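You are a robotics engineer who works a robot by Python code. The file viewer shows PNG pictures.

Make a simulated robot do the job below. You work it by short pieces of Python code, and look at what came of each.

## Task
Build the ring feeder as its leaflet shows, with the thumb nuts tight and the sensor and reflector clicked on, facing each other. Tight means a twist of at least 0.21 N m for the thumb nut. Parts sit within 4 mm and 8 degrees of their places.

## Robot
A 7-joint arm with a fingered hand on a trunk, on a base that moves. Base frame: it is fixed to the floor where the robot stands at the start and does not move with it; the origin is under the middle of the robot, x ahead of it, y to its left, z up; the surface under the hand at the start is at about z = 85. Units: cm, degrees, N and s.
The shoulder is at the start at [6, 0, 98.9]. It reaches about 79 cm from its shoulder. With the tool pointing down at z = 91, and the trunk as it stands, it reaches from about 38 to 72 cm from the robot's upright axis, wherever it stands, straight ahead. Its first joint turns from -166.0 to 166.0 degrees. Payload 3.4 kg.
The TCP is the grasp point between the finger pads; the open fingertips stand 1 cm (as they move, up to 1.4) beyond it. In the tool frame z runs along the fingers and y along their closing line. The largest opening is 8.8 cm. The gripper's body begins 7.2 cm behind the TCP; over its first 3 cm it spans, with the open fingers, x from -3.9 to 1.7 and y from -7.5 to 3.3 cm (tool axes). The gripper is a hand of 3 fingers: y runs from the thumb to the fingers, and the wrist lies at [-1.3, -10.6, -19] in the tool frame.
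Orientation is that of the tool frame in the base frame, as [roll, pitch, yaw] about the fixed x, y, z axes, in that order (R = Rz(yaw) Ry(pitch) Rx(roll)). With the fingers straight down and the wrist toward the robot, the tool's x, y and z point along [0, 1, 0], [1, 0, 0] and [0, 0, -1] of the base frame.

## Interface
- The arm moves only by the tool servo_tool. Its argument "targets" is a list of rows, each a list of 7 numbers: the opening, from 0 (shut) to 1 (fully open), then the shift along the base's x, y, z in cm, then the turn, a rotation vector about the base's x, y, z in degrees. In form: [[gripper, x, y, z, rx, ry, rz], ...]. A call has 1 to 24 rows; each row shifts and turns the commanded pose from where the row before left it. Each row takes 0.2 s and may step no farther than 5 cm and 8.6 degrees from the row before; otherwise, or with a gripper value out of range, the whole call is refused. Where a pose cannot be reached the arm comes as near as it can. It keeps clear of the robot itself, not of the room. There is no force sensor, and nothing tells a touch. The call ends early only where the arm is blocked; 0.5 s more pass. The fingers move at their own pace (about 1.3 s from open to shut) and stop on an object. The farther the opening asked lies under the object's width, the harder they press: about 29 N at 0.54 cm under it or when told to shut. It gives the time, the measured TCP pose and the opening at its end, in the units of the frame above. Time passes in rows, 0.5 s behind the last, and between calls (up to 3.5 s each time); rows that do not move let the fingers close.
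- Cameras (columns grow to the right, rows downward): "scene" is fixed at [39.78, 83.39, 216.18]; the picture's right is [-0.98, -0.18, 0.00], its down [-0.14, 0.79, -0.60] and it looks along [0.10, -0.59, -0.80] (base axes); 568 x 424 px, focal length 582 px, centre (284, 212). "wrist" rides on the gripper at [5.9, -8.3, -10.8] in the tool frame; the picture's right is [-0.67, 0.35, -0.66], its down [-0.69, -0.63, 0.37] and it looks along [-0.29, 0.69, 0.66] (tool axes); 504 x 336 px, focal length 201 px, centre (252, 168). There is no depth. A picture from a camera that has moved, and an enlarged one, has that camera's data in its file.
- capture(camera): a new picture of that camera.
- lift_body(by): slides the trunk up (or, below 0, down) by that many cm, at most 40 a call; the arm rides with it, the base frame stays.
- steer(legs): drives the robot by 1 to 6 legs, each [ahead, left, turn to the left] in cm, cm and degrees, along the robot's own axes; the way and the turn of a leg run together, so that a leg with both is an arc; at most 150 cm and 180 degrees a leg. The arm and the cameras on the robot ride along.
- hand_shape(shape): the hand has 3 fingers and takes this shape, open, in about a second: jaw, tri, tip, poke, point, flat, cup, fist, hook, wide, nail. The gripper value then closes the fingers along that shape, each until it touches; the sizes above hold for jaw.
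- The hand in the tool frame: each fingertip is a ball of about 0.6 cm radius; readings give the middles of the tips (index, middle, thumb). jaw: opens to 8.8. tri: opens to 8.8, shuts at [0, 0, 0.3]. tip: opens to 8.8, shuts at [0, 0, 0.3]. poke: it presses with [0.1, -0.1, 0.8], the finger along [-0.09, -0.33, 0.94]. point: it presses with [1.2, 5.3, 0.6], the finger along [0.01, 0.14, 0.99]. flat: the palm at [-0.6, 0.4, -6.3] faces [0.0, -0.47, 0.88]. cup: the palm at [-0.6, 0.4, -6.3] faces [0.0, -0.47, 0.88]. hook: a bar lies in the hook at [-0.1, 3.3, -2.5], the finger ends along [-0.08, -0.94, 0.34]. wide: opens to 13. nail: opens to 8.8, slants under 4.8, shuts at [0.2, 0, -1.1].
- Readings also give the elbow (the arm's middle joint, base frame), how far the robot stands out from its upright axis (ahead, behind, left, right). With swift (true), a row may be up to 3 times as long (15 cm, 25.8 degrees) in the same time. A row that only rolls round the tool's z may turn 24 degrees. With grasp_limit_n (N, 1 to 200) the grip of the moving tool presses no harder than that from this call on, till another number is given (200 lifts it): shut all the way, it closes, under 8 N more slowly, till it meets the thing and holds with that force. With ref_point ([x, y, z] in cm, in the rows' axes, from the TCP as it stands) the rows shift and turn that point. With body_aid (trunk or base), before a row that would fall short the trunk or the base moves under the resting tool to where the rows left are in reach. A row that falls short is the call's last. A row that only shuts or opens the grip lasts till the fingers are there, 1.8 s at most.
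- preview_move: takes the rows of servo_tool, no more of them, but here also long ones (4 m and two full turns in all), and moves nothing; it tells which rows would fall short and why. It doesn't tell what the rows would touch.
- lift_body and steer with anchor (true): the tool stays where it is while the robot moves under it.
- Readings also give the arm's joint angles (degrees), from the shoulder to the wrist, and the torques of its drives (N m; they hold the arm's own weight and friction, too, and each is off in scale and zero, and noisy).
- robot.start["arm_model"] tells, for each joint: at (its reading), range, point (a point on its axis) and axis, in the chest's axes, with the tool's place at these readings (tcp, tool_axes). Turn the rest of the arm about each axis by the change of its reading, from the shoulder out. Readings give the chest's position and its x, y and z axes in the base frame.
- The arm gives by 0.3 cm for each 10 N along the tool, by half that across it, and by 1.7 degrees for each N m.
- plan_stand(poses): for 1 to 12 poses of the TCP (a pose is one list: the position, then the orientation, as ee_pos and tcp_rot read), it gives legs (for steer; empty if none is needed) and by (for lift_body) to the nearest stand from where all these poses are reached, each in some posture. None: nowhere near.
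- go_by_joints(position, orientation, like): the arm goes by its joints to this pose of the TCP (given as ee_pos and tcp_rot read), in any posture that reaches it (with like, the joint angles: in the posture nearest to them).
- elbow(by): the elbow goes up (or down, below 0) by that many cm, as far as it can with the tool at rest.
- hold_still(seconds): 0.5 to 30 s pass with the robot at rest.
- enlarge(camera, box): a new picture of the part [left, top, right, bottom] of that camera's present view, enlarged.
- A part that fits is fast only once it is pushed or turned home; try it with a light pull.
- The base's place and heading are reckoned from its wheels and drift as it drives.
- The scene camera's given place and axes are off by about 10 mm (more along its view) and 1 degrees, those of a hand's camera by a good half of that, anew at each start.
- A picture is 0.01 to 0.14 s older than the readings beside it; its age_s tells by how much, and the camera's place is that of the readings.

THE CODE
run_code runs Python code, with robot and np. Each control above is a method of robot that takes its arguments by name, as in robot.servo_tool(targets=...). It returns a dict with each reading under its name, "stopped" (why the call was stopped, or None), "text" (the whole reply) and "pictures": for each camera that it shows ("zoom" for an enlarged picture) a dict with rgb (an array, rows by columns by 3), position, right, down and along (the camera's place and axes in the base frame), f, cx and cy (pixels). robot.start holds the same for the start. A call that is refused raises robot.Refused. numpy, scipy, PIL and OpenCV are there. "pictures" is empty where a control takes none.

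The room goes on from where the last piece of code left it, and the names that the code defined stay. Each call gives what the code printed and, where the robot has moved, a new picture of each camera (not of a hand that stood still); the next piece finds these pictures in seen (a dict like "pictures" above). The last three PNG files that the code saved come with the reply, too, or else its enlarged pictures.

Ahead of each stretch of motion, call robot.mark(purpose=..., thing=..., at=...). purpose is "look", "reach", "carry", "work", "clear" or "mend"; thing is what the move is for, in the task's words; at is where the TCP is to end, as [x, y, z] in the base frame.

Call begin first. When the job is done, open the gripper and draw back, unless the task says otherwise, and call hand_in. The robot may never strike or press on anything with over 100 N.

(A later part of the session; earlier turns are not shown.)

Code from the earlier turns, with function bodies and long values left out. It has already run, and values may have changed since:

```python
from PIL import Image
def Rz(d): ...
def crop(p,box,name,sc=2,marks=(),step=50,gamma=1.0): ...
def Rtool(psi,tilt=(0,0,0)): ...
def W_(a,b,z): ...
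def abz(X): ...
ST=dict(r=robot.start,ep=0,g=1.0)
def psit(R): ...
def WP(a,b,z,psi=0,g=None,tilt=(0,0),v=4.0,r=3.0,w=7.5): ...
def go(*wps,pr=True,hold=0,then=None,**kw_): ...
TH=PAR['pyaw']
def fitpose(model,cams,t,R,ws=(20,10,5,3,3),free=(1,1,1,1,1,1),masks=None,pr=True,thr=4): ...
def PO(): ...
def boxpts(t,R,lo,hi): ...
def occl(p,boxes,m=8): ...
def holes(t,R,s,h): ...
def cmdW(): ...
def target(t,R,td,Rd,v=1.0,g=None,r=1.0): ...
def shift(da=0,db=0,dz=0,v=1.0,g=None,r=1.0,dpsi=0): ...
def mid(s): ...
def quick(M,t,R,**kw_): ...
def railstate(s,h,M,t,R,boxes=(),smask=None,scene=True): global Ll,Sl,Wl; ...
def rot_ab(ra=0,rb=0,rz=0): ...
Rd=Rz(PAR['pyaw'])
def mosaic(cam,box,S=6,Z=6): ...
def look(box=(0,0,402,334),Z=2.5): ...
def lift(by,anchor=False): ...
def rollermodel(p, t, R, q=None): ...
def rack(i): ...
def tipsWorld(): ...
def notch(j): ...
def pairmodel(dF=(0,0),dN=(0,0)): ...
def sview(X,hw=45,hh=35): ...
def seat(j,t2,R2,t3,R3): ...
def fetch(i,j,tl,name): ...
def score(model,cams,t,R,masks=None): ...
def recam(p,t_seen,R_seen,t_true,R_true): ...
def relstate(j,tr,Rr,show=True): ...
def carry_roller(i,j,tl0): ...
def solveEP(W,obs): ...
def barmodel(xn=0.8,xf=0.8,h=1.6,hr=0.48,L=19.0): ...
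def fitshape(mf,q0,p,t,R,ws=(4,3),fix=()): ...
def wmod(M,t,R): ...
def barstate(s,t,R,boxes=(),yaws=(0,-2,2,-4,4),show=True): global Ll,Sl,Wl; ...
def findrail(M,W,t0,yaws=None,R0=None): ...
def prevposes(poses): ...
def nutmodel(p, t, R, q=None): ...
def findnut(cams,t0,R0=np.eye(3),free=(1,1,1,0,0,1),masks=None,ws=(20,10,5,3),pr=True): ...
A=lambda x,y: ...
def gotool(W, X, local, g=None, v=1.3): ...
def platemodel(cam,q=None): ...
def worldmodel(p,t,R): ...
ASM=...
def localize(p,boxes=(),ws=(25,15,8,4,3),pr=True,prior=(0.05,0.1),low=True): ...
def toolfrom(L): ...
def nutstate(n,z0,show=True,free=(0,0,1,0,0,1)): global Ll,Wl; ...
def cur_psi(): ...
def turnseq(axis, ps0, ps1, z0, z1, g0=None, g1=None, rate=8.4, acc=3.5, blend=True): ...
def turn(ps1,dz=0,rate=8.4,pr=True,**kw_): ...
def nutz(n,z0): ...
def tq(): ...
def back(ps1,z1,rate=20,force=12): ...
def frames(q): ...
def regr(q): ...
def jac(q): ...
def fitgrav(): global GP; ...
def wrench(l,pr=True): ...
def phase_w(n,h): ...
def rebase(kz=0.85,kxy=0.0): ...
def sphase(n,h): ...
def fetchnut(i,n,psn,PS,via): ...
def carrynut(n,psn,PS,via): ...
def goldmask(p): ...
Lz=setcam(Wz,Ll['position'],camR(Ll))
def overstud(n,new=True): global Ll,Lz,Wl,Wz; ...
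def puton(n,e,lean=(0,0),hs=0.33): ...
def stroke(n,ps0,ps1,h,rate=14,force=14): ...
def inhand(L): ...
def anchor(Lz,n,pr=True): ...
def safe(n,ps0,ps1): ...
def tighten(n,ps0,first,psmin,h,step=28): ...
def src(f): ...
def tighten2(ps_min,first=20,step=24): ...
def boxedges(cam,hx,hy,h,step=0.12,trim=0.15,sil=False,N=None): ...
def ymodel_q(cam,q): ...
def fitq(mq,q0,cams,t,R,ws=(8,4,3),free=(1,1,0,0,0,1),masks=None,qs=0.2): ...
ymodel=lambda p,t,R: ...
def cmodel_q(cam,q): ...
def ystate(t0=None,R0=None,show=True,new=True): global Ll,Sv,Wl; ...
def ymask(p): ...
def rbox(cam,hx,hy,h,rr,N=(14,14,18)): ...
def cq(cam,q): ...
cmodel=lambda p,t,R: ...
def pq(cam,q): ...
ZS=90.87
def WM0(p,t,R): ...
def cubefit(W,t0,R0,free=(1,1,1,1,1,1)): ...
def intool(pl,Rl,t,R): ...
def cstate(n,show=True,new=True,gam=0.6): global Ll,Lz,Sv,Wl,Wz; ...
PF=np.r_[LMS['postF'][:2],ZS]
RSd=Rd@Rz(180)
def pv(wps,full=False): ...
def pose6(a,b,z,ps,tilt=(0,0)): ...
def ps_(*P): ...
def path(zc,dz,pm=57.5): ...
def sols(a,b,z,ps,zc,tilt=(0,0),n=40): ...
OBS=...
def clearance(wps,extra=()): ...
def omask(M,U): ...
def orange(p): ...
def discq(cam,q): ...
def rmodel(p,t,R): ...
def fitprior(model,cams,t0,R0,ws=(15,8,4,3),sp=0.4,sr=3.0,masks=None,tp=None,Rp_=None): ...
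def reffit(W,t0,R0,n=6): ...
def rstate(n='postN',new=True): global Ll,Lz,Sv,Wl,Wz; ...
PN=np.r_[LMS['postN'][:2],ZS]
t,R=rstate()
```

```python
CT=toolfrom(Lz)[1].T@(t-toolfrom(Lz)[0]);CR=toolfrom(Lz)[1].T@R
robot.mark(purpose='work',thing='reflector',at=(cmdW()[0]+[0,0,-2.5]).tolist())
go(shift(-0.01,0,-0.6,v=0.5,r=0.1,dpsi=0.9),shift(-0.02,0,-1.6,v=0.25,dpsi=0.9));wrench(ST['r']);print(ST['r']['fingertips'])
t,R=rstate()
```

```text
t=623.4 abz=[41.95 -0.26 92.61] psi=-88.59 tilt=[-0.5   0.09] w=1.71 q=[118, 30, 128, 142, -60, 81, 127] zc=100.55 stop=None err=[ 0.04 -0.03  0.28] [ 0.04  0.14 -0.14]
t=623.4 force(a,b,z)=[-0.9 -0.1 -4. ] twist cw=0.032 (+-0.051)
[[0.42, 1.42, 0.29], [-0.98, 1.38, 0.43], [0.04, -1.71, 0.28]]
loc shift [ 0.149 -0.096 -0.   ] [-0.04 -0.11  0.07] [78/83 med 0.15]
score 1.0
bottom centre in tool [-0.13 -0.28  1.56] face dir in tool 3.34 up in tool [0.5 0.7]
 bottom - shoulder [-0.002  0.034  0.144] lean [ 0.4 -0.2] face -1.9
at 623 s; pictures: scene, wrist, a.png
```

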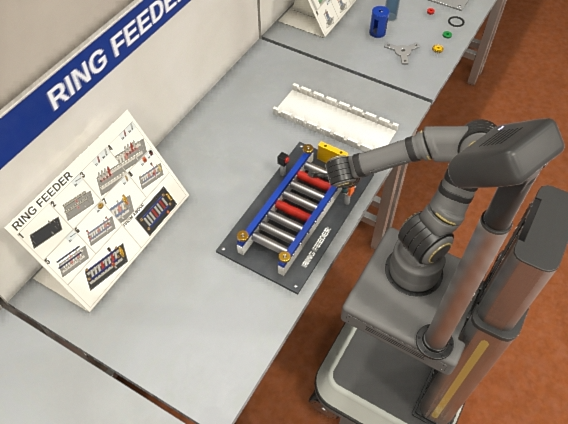

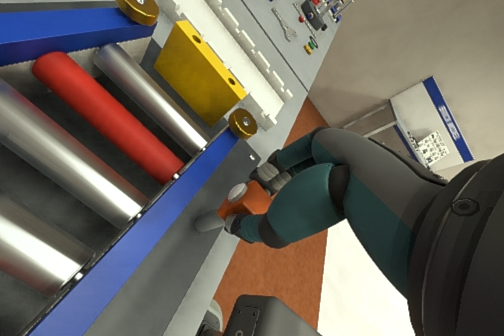

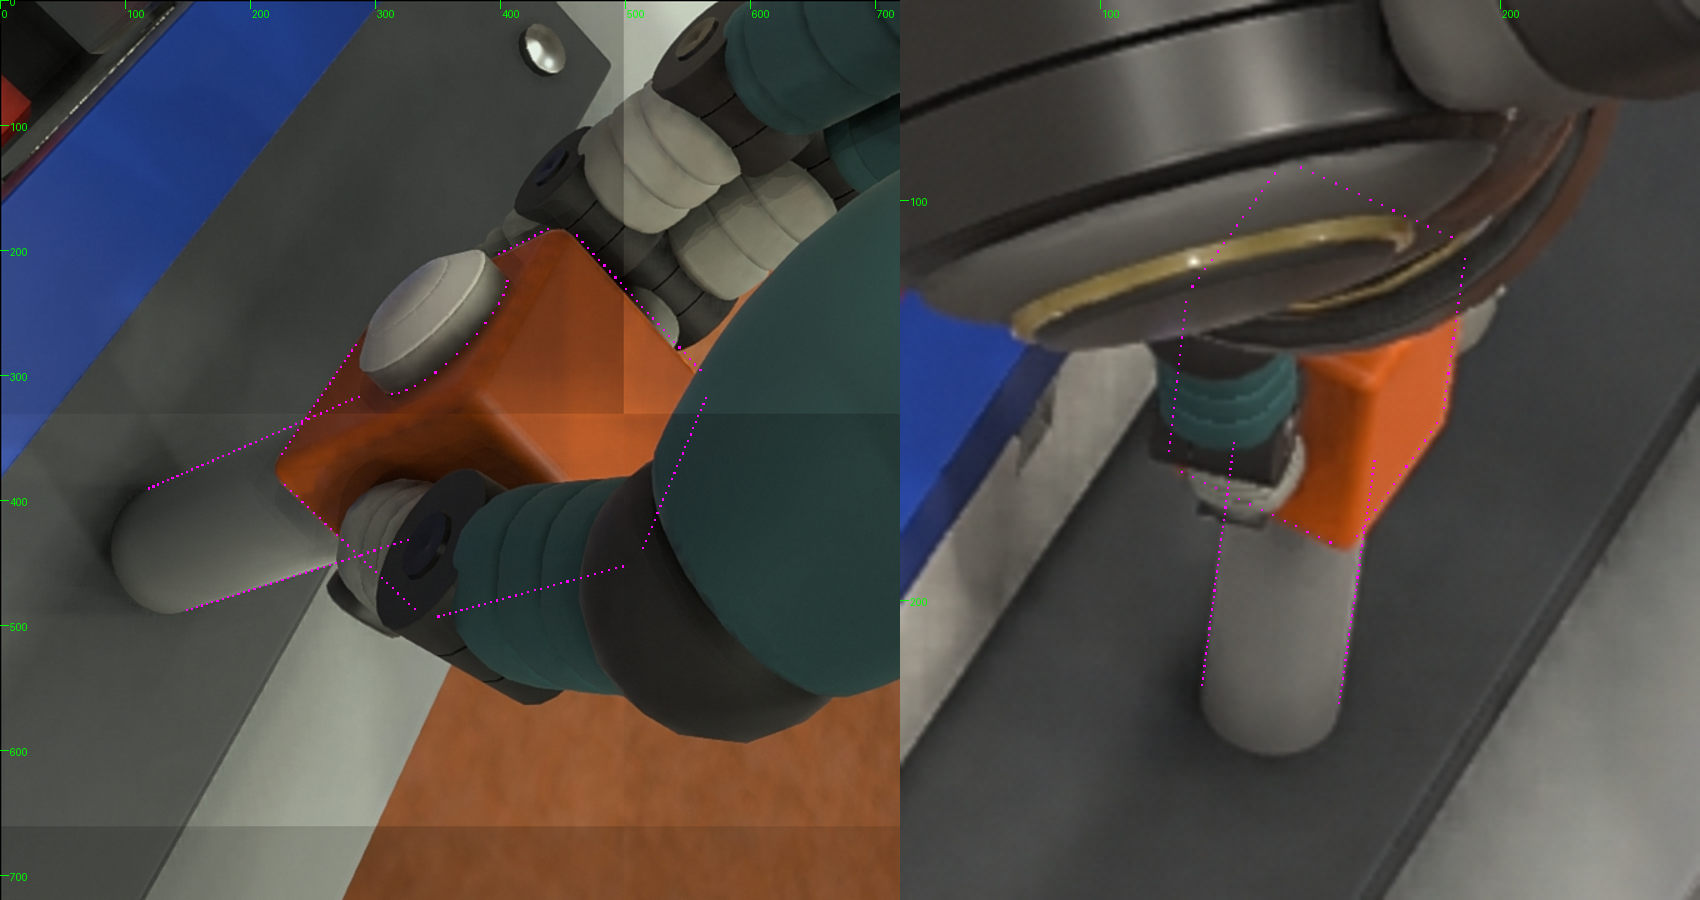

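```python
def zref(save=None):
    S=sview(PN+[0,0,0.5],20,20);O=orange(S)
    mk=lambda M,U:(M[:,2]<0.4)&((M[:,0]<-1.0)|((M[:,0]<-0.5)&(M[:,1]>1.0)))
    t,R=fitpose(cmodel,[O],PN+[0,0,0.1],Rd,ws=(9,6,3),free=(0,0,1,0,0,0),masks=[mk],pr=False)
    print('scene gauge: bottom - shoulder %.3f'%(t[2]-ZS));return S
G0=zref()
go(shift(0.02,0,-0.85,v=0.25),hold=2,grasp_limit_n=15);wrench(ST['r']);print(ST['r']['fingertips'])
G1=zref();t,R=rstate()
im=Image.new('RGB',(1440,720));im.paste(crop(G0,(50,60,170,180),None,sc=6,step=20),(0,0));im.paste(crop(G1,(50,60,170,180),None,sc=6,step=20),(720,0));im.save('b.png')
```

```text
scene gauge: bottom - shoulder 0.032
t=624.6 abz=[42.02 -0.26 92.22] psi=-88.69 tilt=[-0.6  -0.21] w=1.77 q=[119, 28, 128, 142, -60, 79, 128] zc=100.41 stop=None err=[ 0.1  -0.04  0.74] [-0.05 -0.17 -0.24]
t=624.6 force(a,b,z)=[ -0.6   0.5 -20.2] twist cw=-0.011 (+-0.051)
[[0.42, 1.42, 0.29], [-0.95, 1.33, 0.32], [0.11, -1.69, 0.19]]
scene gauge: bottom - shoulder -0.006
loc shift [ 0.119 -0.078  0.02 ] [-0.05 -0.06  0.1 ] [56/61 med 0.17]
score 1.0
bottom centre in tool [-0.2  -0.21  1.4 ] face dir in tool 3.46 up in tool [0.4 1.2]
 bottom - shoulder [-0.041 -0.047 -0.039] lean [ 0.2 -0.6] face -2.1
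at 625 s; pictures: scene, wrist, a.png, b.png
```

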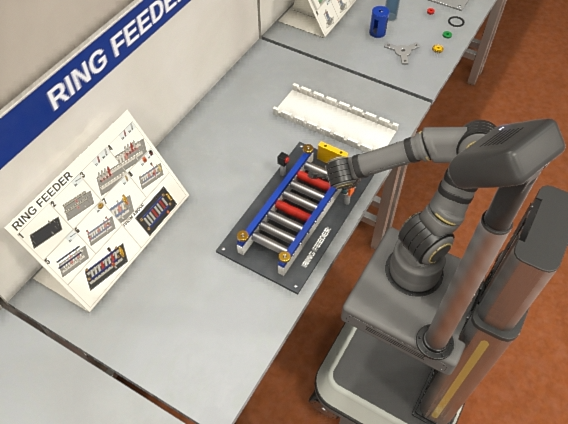

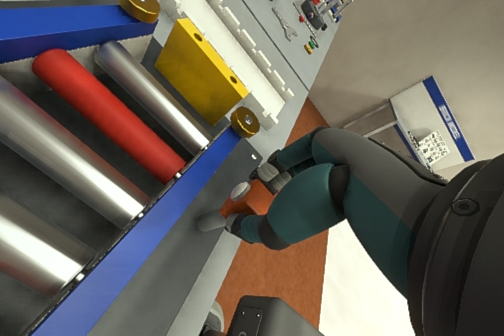

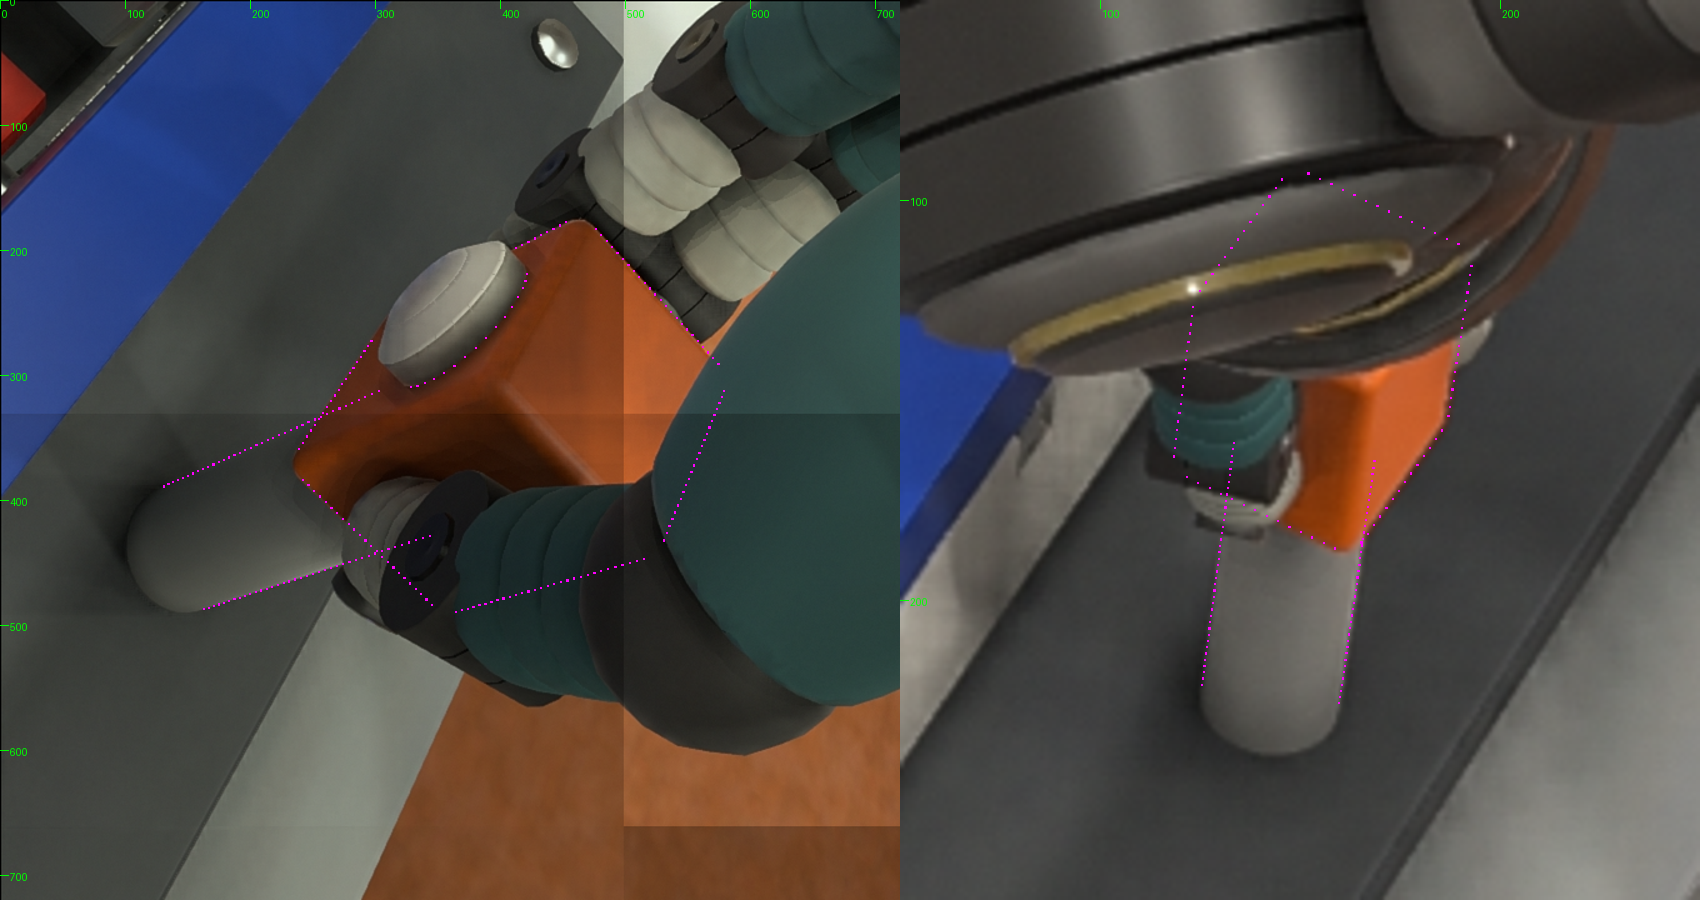

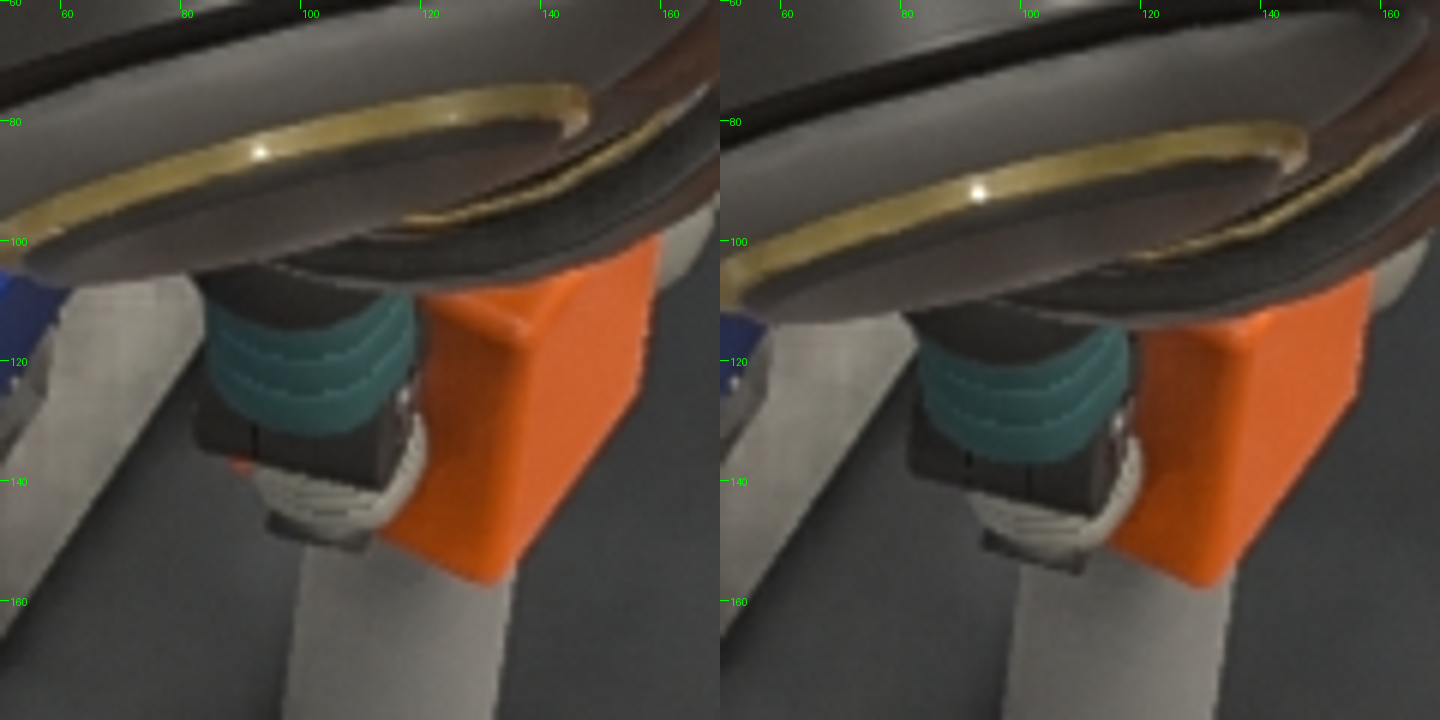

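```python
robot.mark(purpose='work',thing='reflector',at=(cmdW()[0]+[0,0,1.0]).tolist())
go(shift(0.02,0,1.0,v=0.3),grasp_limit_n=12);wrench(ST['r']);print(ST['r']['fingertips'])
G2=zref();t,R=rstate()
im=Image.new('RGB',(1440,720));im.paste(crop(G1,(50,60,170,180),None,sc=6,step=20),(0,0));im.paste(crop(G2,(50,60,170,180),None,sc=6,step=20),(720,0));im.save('b.png')
```

```text
t=625.7 abz=[42.08 -0.22 92.36] psi=-88.79 tilt=[-0.5   0.09] w=1.84 q=[119, 29, 128, 142, -60, 80, 127] zc=100.37 stop=None err=[ 0.14  0.01 -0.12] [ 0.04  0.14 -0.34]
t=625.7 force(a,b,z)=[ 1.8 -0.   3.1] twist cw=-0.090 (+-0.051)
[[0.53, 1.39, 0.25], [-0.86, 1.36, 0.32], [0.11, -1.69, 0.19]]
scene gauge: bottom - shoulder -0.008
loc shift [ 0.159 -0.121 -0.015] [-0.04 -0.05  0.1 ] [58/64 med 0.21]
score 1.0
bottom centre in tool [-0.12 -0.24  1.53] face dir in tool 3.16 up in tool [0.3 0.6]
 bottom - shoulder [-0.026 -0.022  0.018] lean [ 0.3 -0.1] face -1.8
at 626 s; pictures: scene, wrist, a.png, b.png
```

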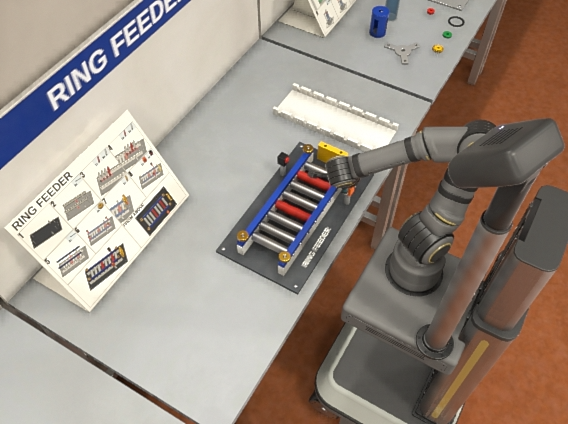

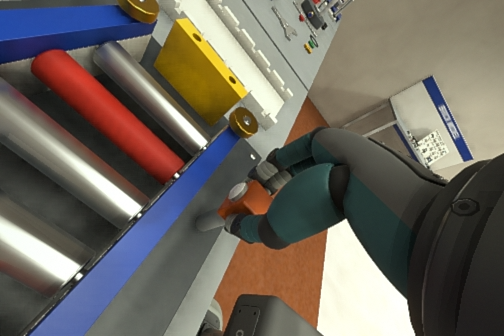

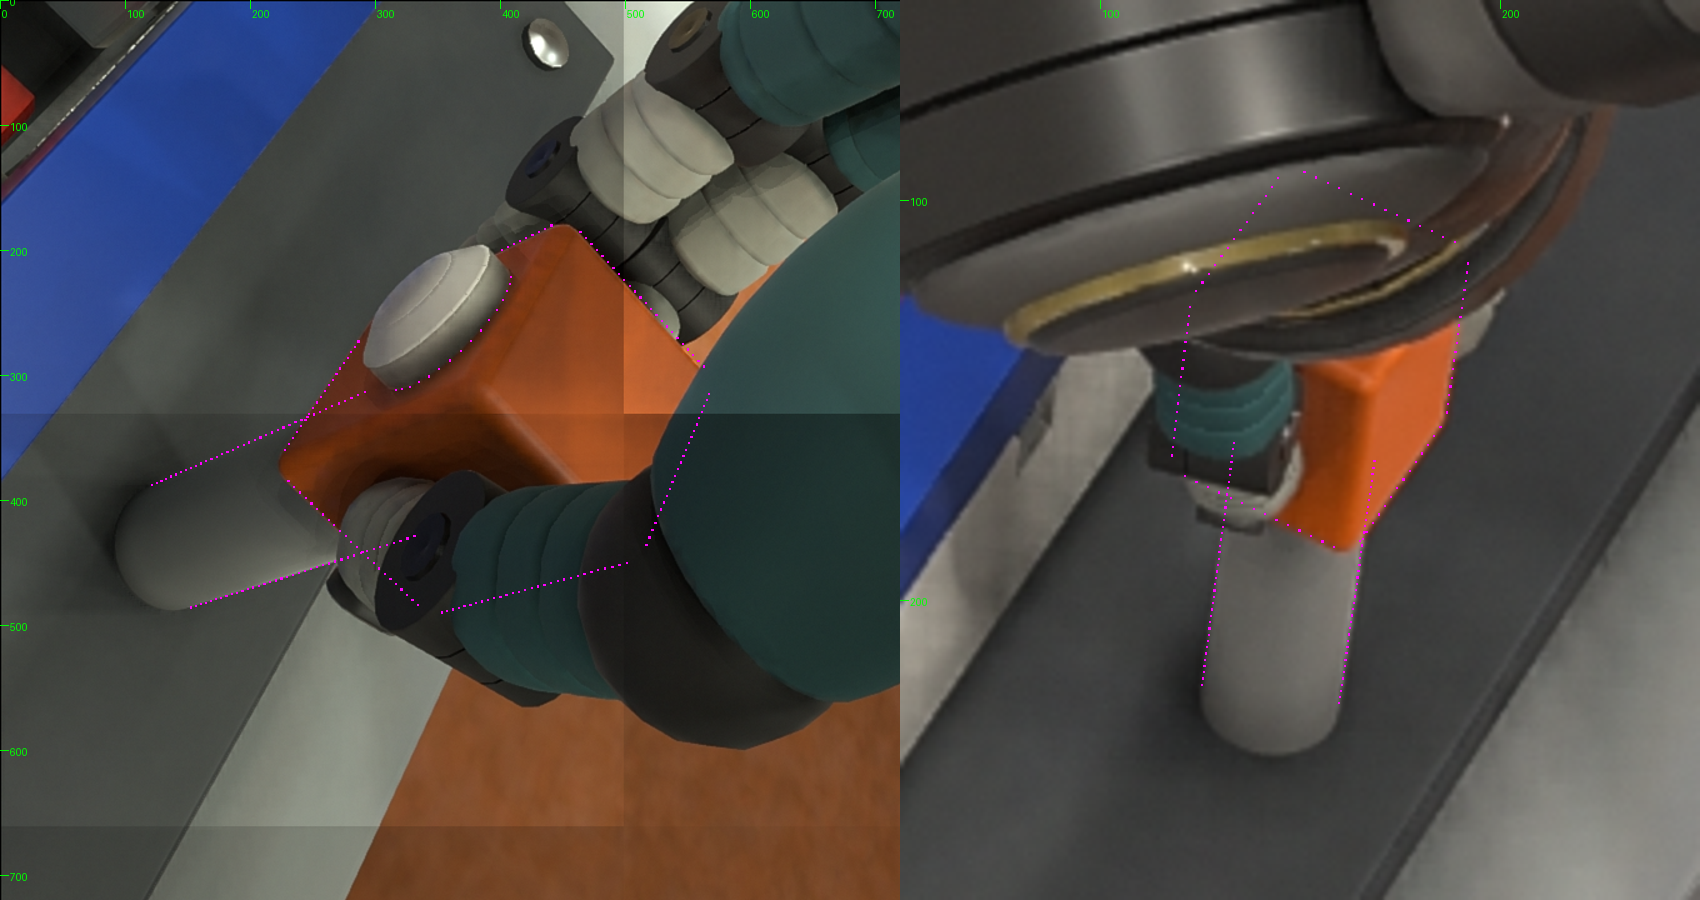

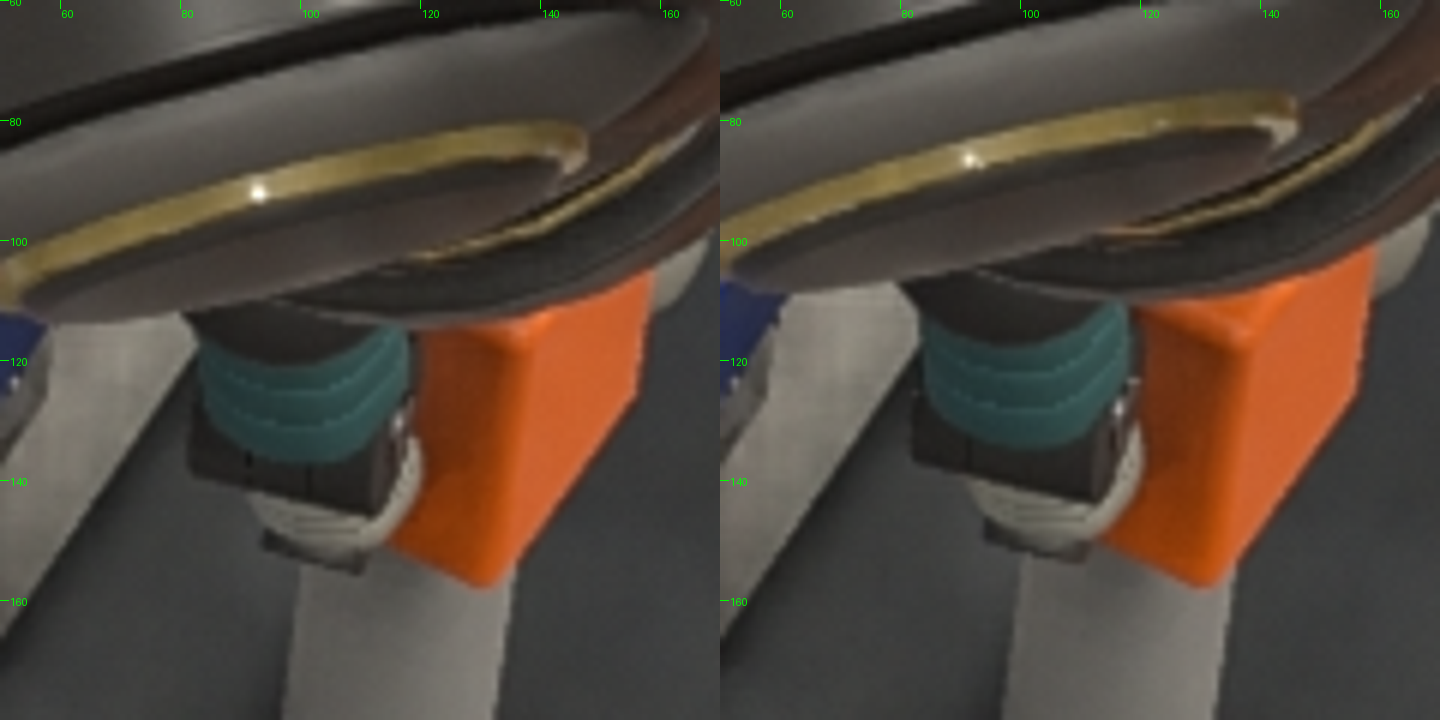

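```python
go(shift(-0.03,0,0.11,v=0.1));wrench(ST['r']);print(ST['r']['fingertips'])
G3=zref();t,R=rstate();print('true hand z - cmd z',toolfrom(Lz)[0][2]-cmdW()[0][2])
```

```text
t=626.3 abz=[41.97 -0.2  92.66] psi=-88.69 tilt=[-0.6  -0.01] w=1.84 q=[119, 29, 128, 141, -60, 80, 127] zc=100.41 stop=None err=[0.05 0.03 0.07] [-0.06  0.03 -0.24]
t=626.3 force(a,b,z)=[-0.4  1.   1.7] twist cw=-0.028 (+-0.051)
[[0.53, 1.39, 0.25], [-0.86, 1.36, 0.32], [0.11, -1.69, 0.19]]
scene gauge: bottom - shoulder 0.343
loc shift [ 0.192 -0.115  0.026] [-0.   -0.11  0.1 ] [81/85 med 0.20]
score 1.0
bottom centre in tool [-0.15 -0.2   1.55] face dir in tool 1.52 up in tool [0.7 0.5]
 bottom - shoulder [-0.001 -0.003  0.215] lean [0.6 0.1] face -0.1
true hand z - cmd z 0.04830007514561885
at 626 s; pictures: scene, wrist, a.png
```

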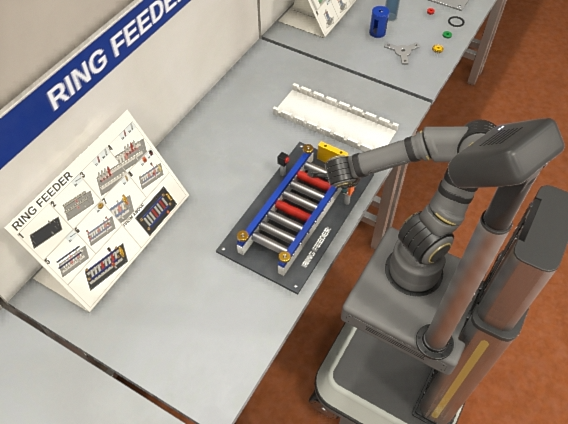

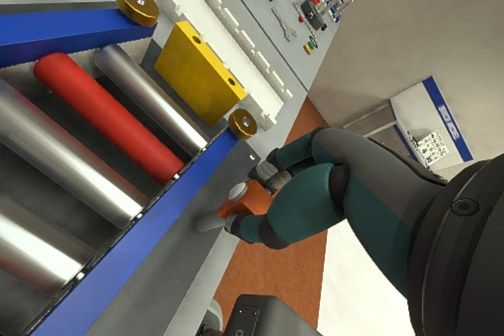

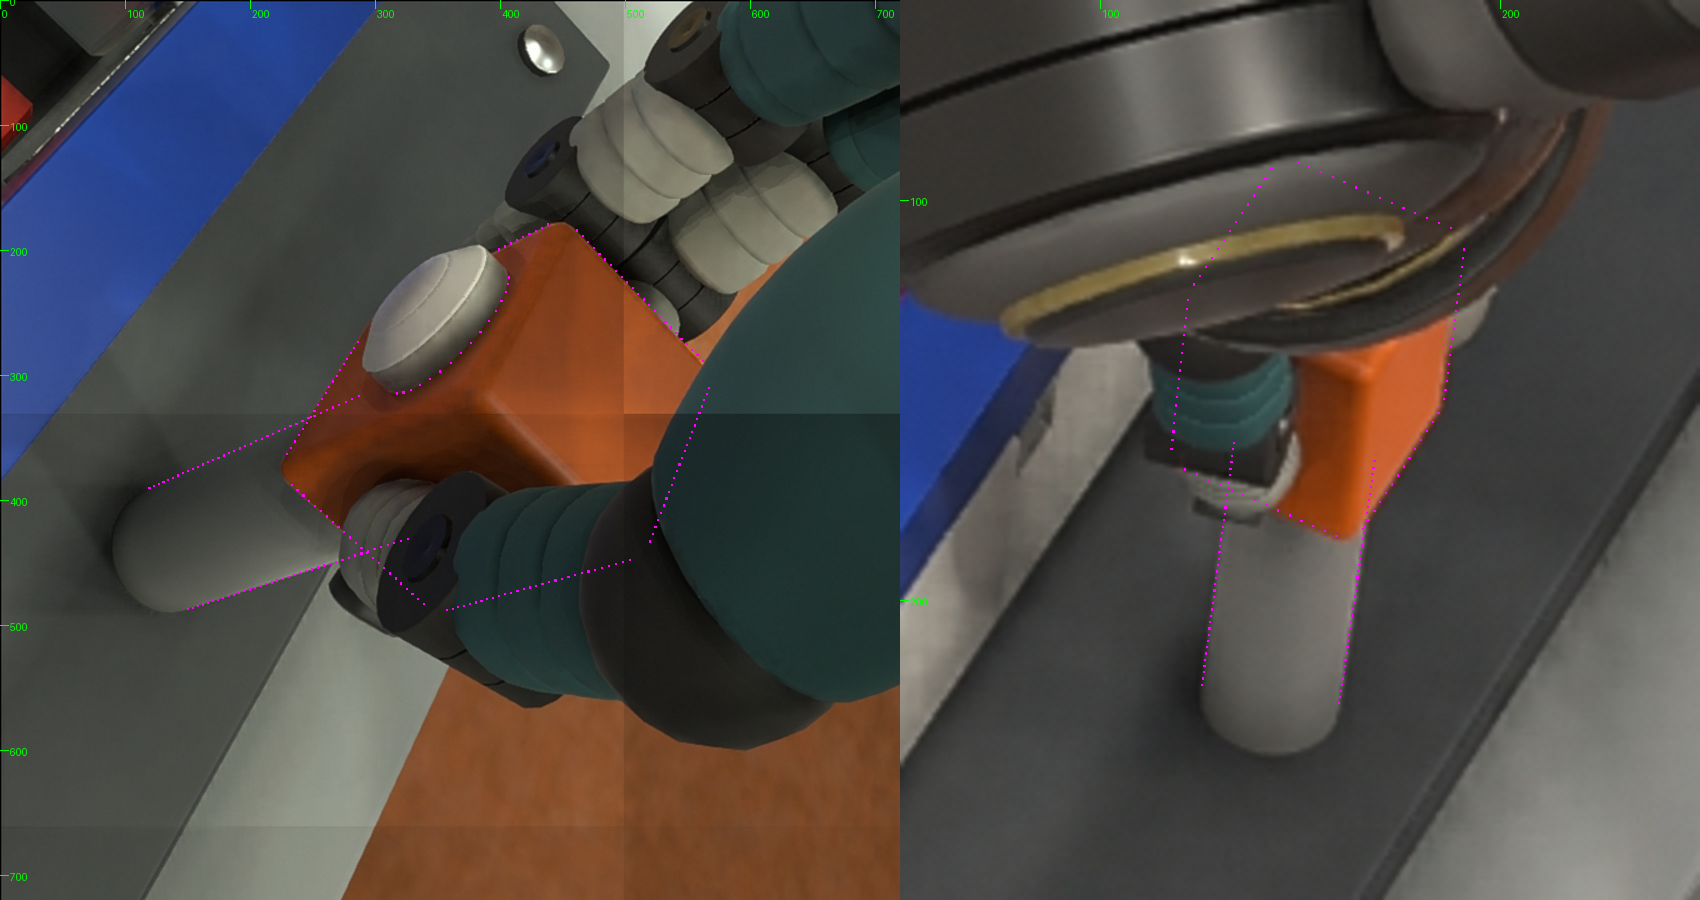

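```python
z_now=cmdW()[0][2];print(z_now)
robot.mark(purpose='work',thing='reflector',at=(cmdW()[0]+[0,0,-1.05]).tolist())
go(shift(0,0,1.15,v=0.5));zref()
go(shift(-0.02,0,-0.9,v=0.5,r=0.1),shift(-0.02,0,91.5-z_now-1.15,v=0.28),hold=1);wrench(ST['r']);print(ST['r']['fingertips'])
G4=zref();t,R=rstate();print('true hand z - cmd z',toolfrom(Lz)[0][2]-cmdW()[0][2])
```

```text
92.58825504500004
t=627.3 abz=[41.91 -0.13 93.78] psi=-88.69 tilt=[-0.6   0.09] w=1.79 q=[120, 31, 130, 140, -60, 83, 126] zc=100.41 stop=None err=[-0.    0.09  0.04] [-0.06  0.13 -0.24]
scene gauge: bottom - shoulder 1.396
t=629.0 abz=[41.97 -0.27 92.19] psi=-88.59 tilt=[-0.59 -0.21] w=1.92 q=[118, 29, 127, 142, -61, 79, 128] zc=100.37 stop=None err=[ 0.08 -0.05  0.69] [-0.05 -0.17 -0.14]
t=629.0 force(a,b,z)=[  1.2  -0.1 -16.8] twist cw=0.042 (+-0.051)
[[0.4, 1.38, 0.32], [-0.89, 1.33, 0.33], [0.09, -1.78, 0.11]]
scene gauge: bottom - shoulder -0.004
loc shift [ 0.133 -0.077 -0.008] [-0.04 -0.1   0.07] [56/60 med 0.18]
score 1.0
bottom centre in tool [-0.17 -0.2   1.38] face dir in tool 3.52 up in tool [0.3 1.4]
 bottom - shoulder [-0.07  -0.092 -0.117] lean [ 0.  -0.8] face -2.1
true hand z - cmd z 0.6308354747686025
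at 629 s; pictures: scene, wrist, a.png
```

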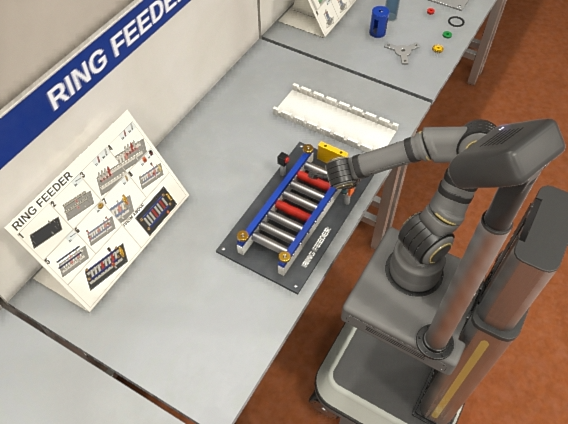

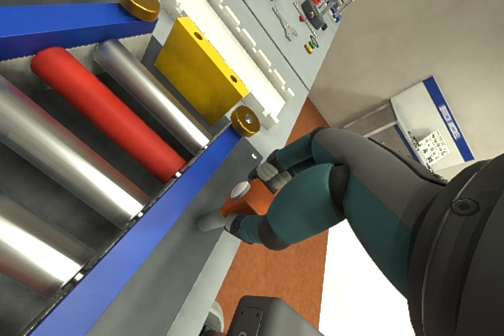

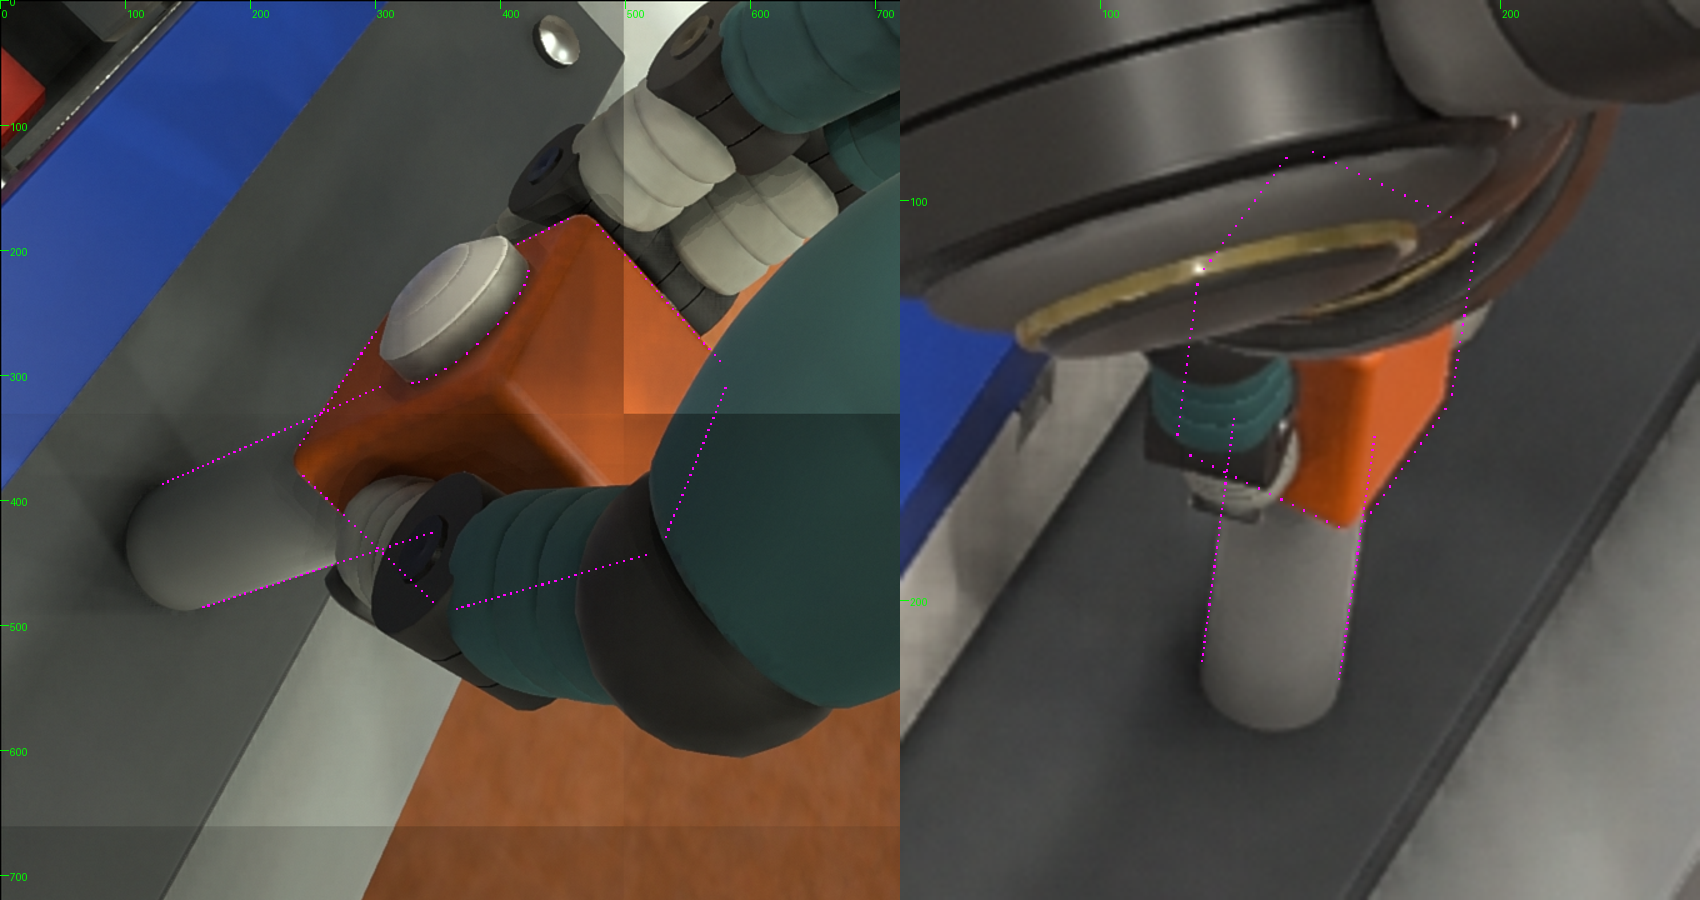

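```python
robot.mark(purpose='work',thing='reflector',at=(cmdW()[0]+[0,0,0.8]).tolist())
go(shift(-0.01,0,0.80,v=0.25));wrench(ST['r']);print(ST['r']['fingertips'])
G5=zref();t,R=rstate();print('true hand z - cmd z',toolfrom(Lz)[0][2]-cmdW()[0][2])
im=Image.new('RGB',(6*320,800))
for i,G in enumerate((G0,G1,G2,G3,G4,G5)): im.paste(crop(G,(120,85,160,185),None,sc=8,step=10),(320*i,0))
im.save('b.png')
```

```text
t=629.9 abz=[42.   -0.22 92.28] psi=-88.69 tilt=[-0.5   0.19] w=1.86 q=[118, 29, 127, 142, -60, 80, 128] zc=100.44 stop=None err=[ 0.11  0.01 -0.02] [ 0.04  0.24 -0.24]
t=629.9 force(a,b,z)=[-0.3  3.5  1.8] twist cw=0.020 (+-0.051)
[[0.36, 1.51, 0.43], [-0.92, 1.42, 0.29], [0.11, -1.74, 0.24]]
scene gauge: bottom - shoulder -0.004
loc shift [ 0.144 -0.092  0.008] [-0.05 -0.11  0.1 ] [57/62 med 0.17]
score 1.0
bottom centre in tool [-0.14 -0.2   1.43] face dir in tool 3.49 up in tool [0.1 1.1]
 bottom - shoulder [-0.035 -0.042 -0.028] lean [ 0.2 -0.6] face -2.1
true hand z - cmd z -0.027158578819452828
at 630 s; pictures: scene, wrist, a.png, b.png
```

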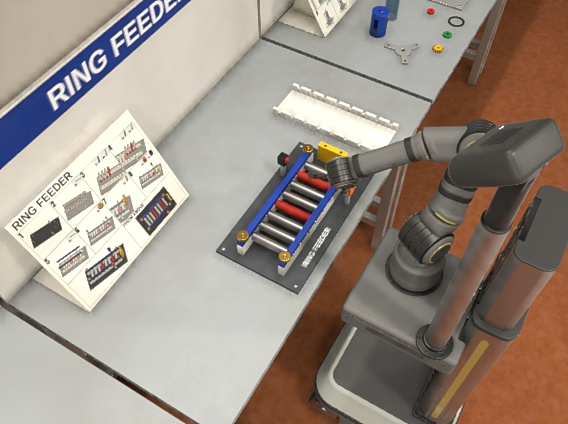

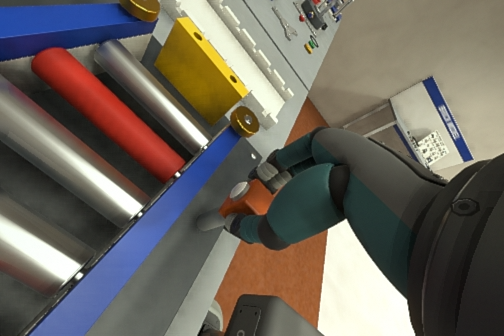

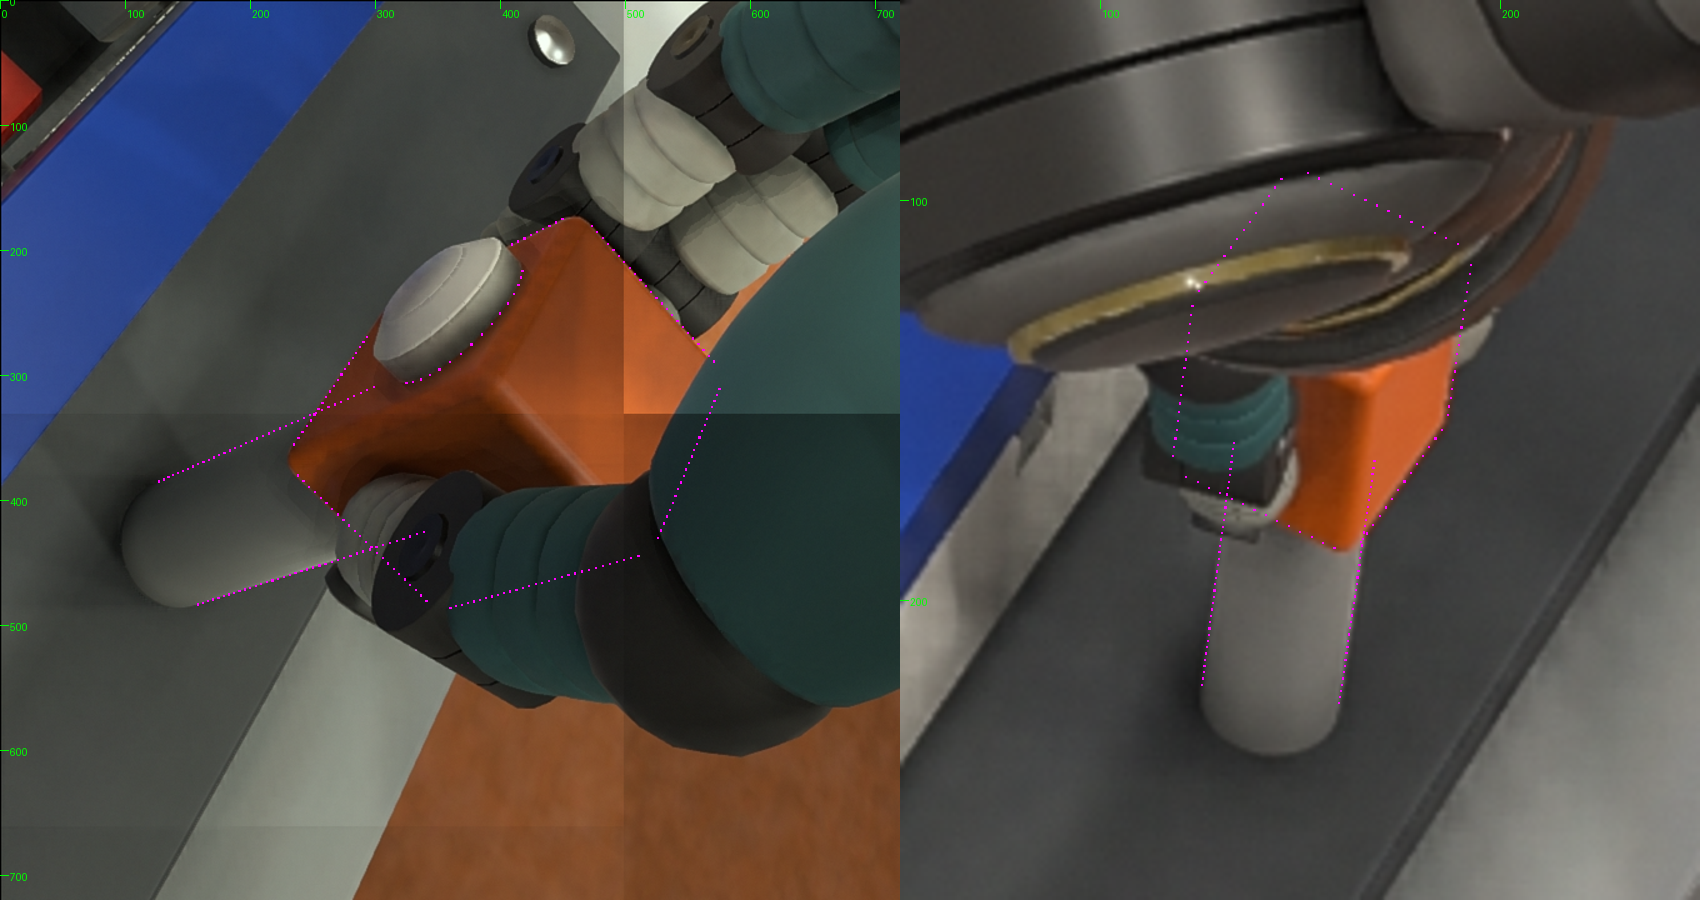

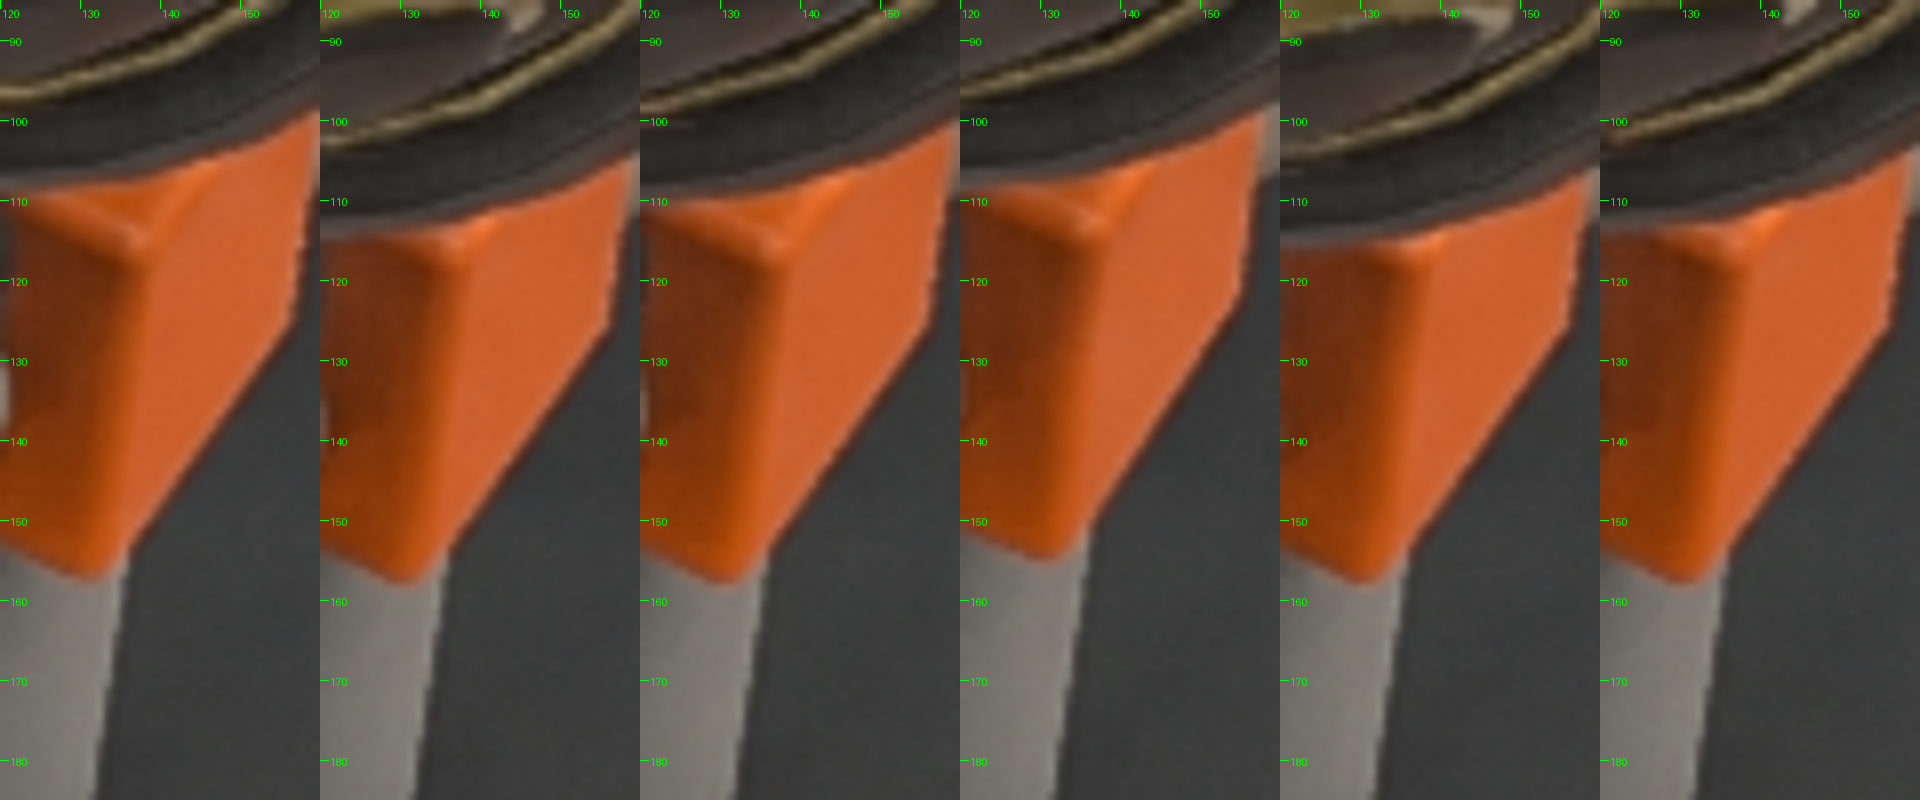

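```python
SF0=sview(PF+[0,0,1.5],22,22)
robot.mark(purpose='clear',thing='reflector',at=(cmdW()[0]+[0,0,5]).tolist())
go(shift(0,-0.03,-0.2,v=0.3),then=0.46);wrench(ST['r']);G6=zref();rebase(0.8,0.8)
p0=abz(cmdW()[0]);ps0=psit(cmdW()[1])[0]
PS=-90.0;o=Rz(-TH)@Rtool(PS)@np.array([-0.15,-0.13,1.75]);g=abz(PF)+[-0.15,0.07,0]-o
OBS[0]=((61.0,-1.25,90.8),(63.9,1.15,90.9))
wps=[WP(p0[0],p0[1],98.0,ps0,v=2.2,r=2.0),WP(g[0],g[1],98.0,PS,0.48,r=2.0),WP(*g,PS,v=1.5)]
n_,txt=pv(wps);print(n_,txt);assert 'every' in txt
robot.mark(purpose='reach',thing='sensor',at=W_(*g).tolist())
go(*wps);wrench(ST['r']);print(ST['r']['fingertips'])
Wl=look(Z=4);pl,Rl=toolfrom(Wl);CT=Rl.T@(PF-Rz(TH)@[0.15,-0.07,0]-pl);CR=Rl.T@RSd@Rz(-1.9)
ASM.pop();ASM.append(boxpts(PN,Rd,(-1.2,-1.2,0),(1.8,1.2,3.2)))
t,R=cstate('postF')
```

```text
t=631.6 abz=[41.91 -0.23 92.2 ] psi=-88.69 tilt=[-0.5   0.19] w=4.06 q=[118, 29, 127, 142, -60, 80, 128] zc=100.46 stop=None err=[0.02 0.02 0.1 ] [ 0.04  0.24 -0.24]
t=631.6 force(a,b,z)=[-0.3  0.5  0.9] twist cw=-0.007 (+-0.051)
scene gauge: bottom - shoulder -0.002
13 every row is in reach
t=634.7 abz=[62.84 -0.2  92.46] psi=-89.99 tilt=[ 0.3 -0.1] w=4.21 q=[138, -41, 121, 89, -3, 62, 84] zc=100.4 stop=None err=[ 0.14 -0.07 -0.16] [ 0.3  -0.1   0.01]
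t=634.7 force(a,b,z)=[ 0.3  0.  -0.5] twist cw=-0.004 (+-0.051)
[[0.4, 2.69, 0.44], [-0.87, 2.7, 0.31], [0.0, -2.83, 0.21]]
loc shift [ 0.169 -0.053  0.028] [-0.09 -0.1   0.06] [77/98 med 0.24]
score 1.0
bottom centre in tool [-0.39 -0.03  1.79] face dir in tool -179.58 up in tool [-1.7 -0.4]
 bottom - shoulder [-0.04  -0.098 -0.136] lean [-1.9  0.2] face 179.6
 by in-hand pose [ 0.05  -0.009  0.03 ]
at 635 s; pictures: scene, wrist, a.png
```

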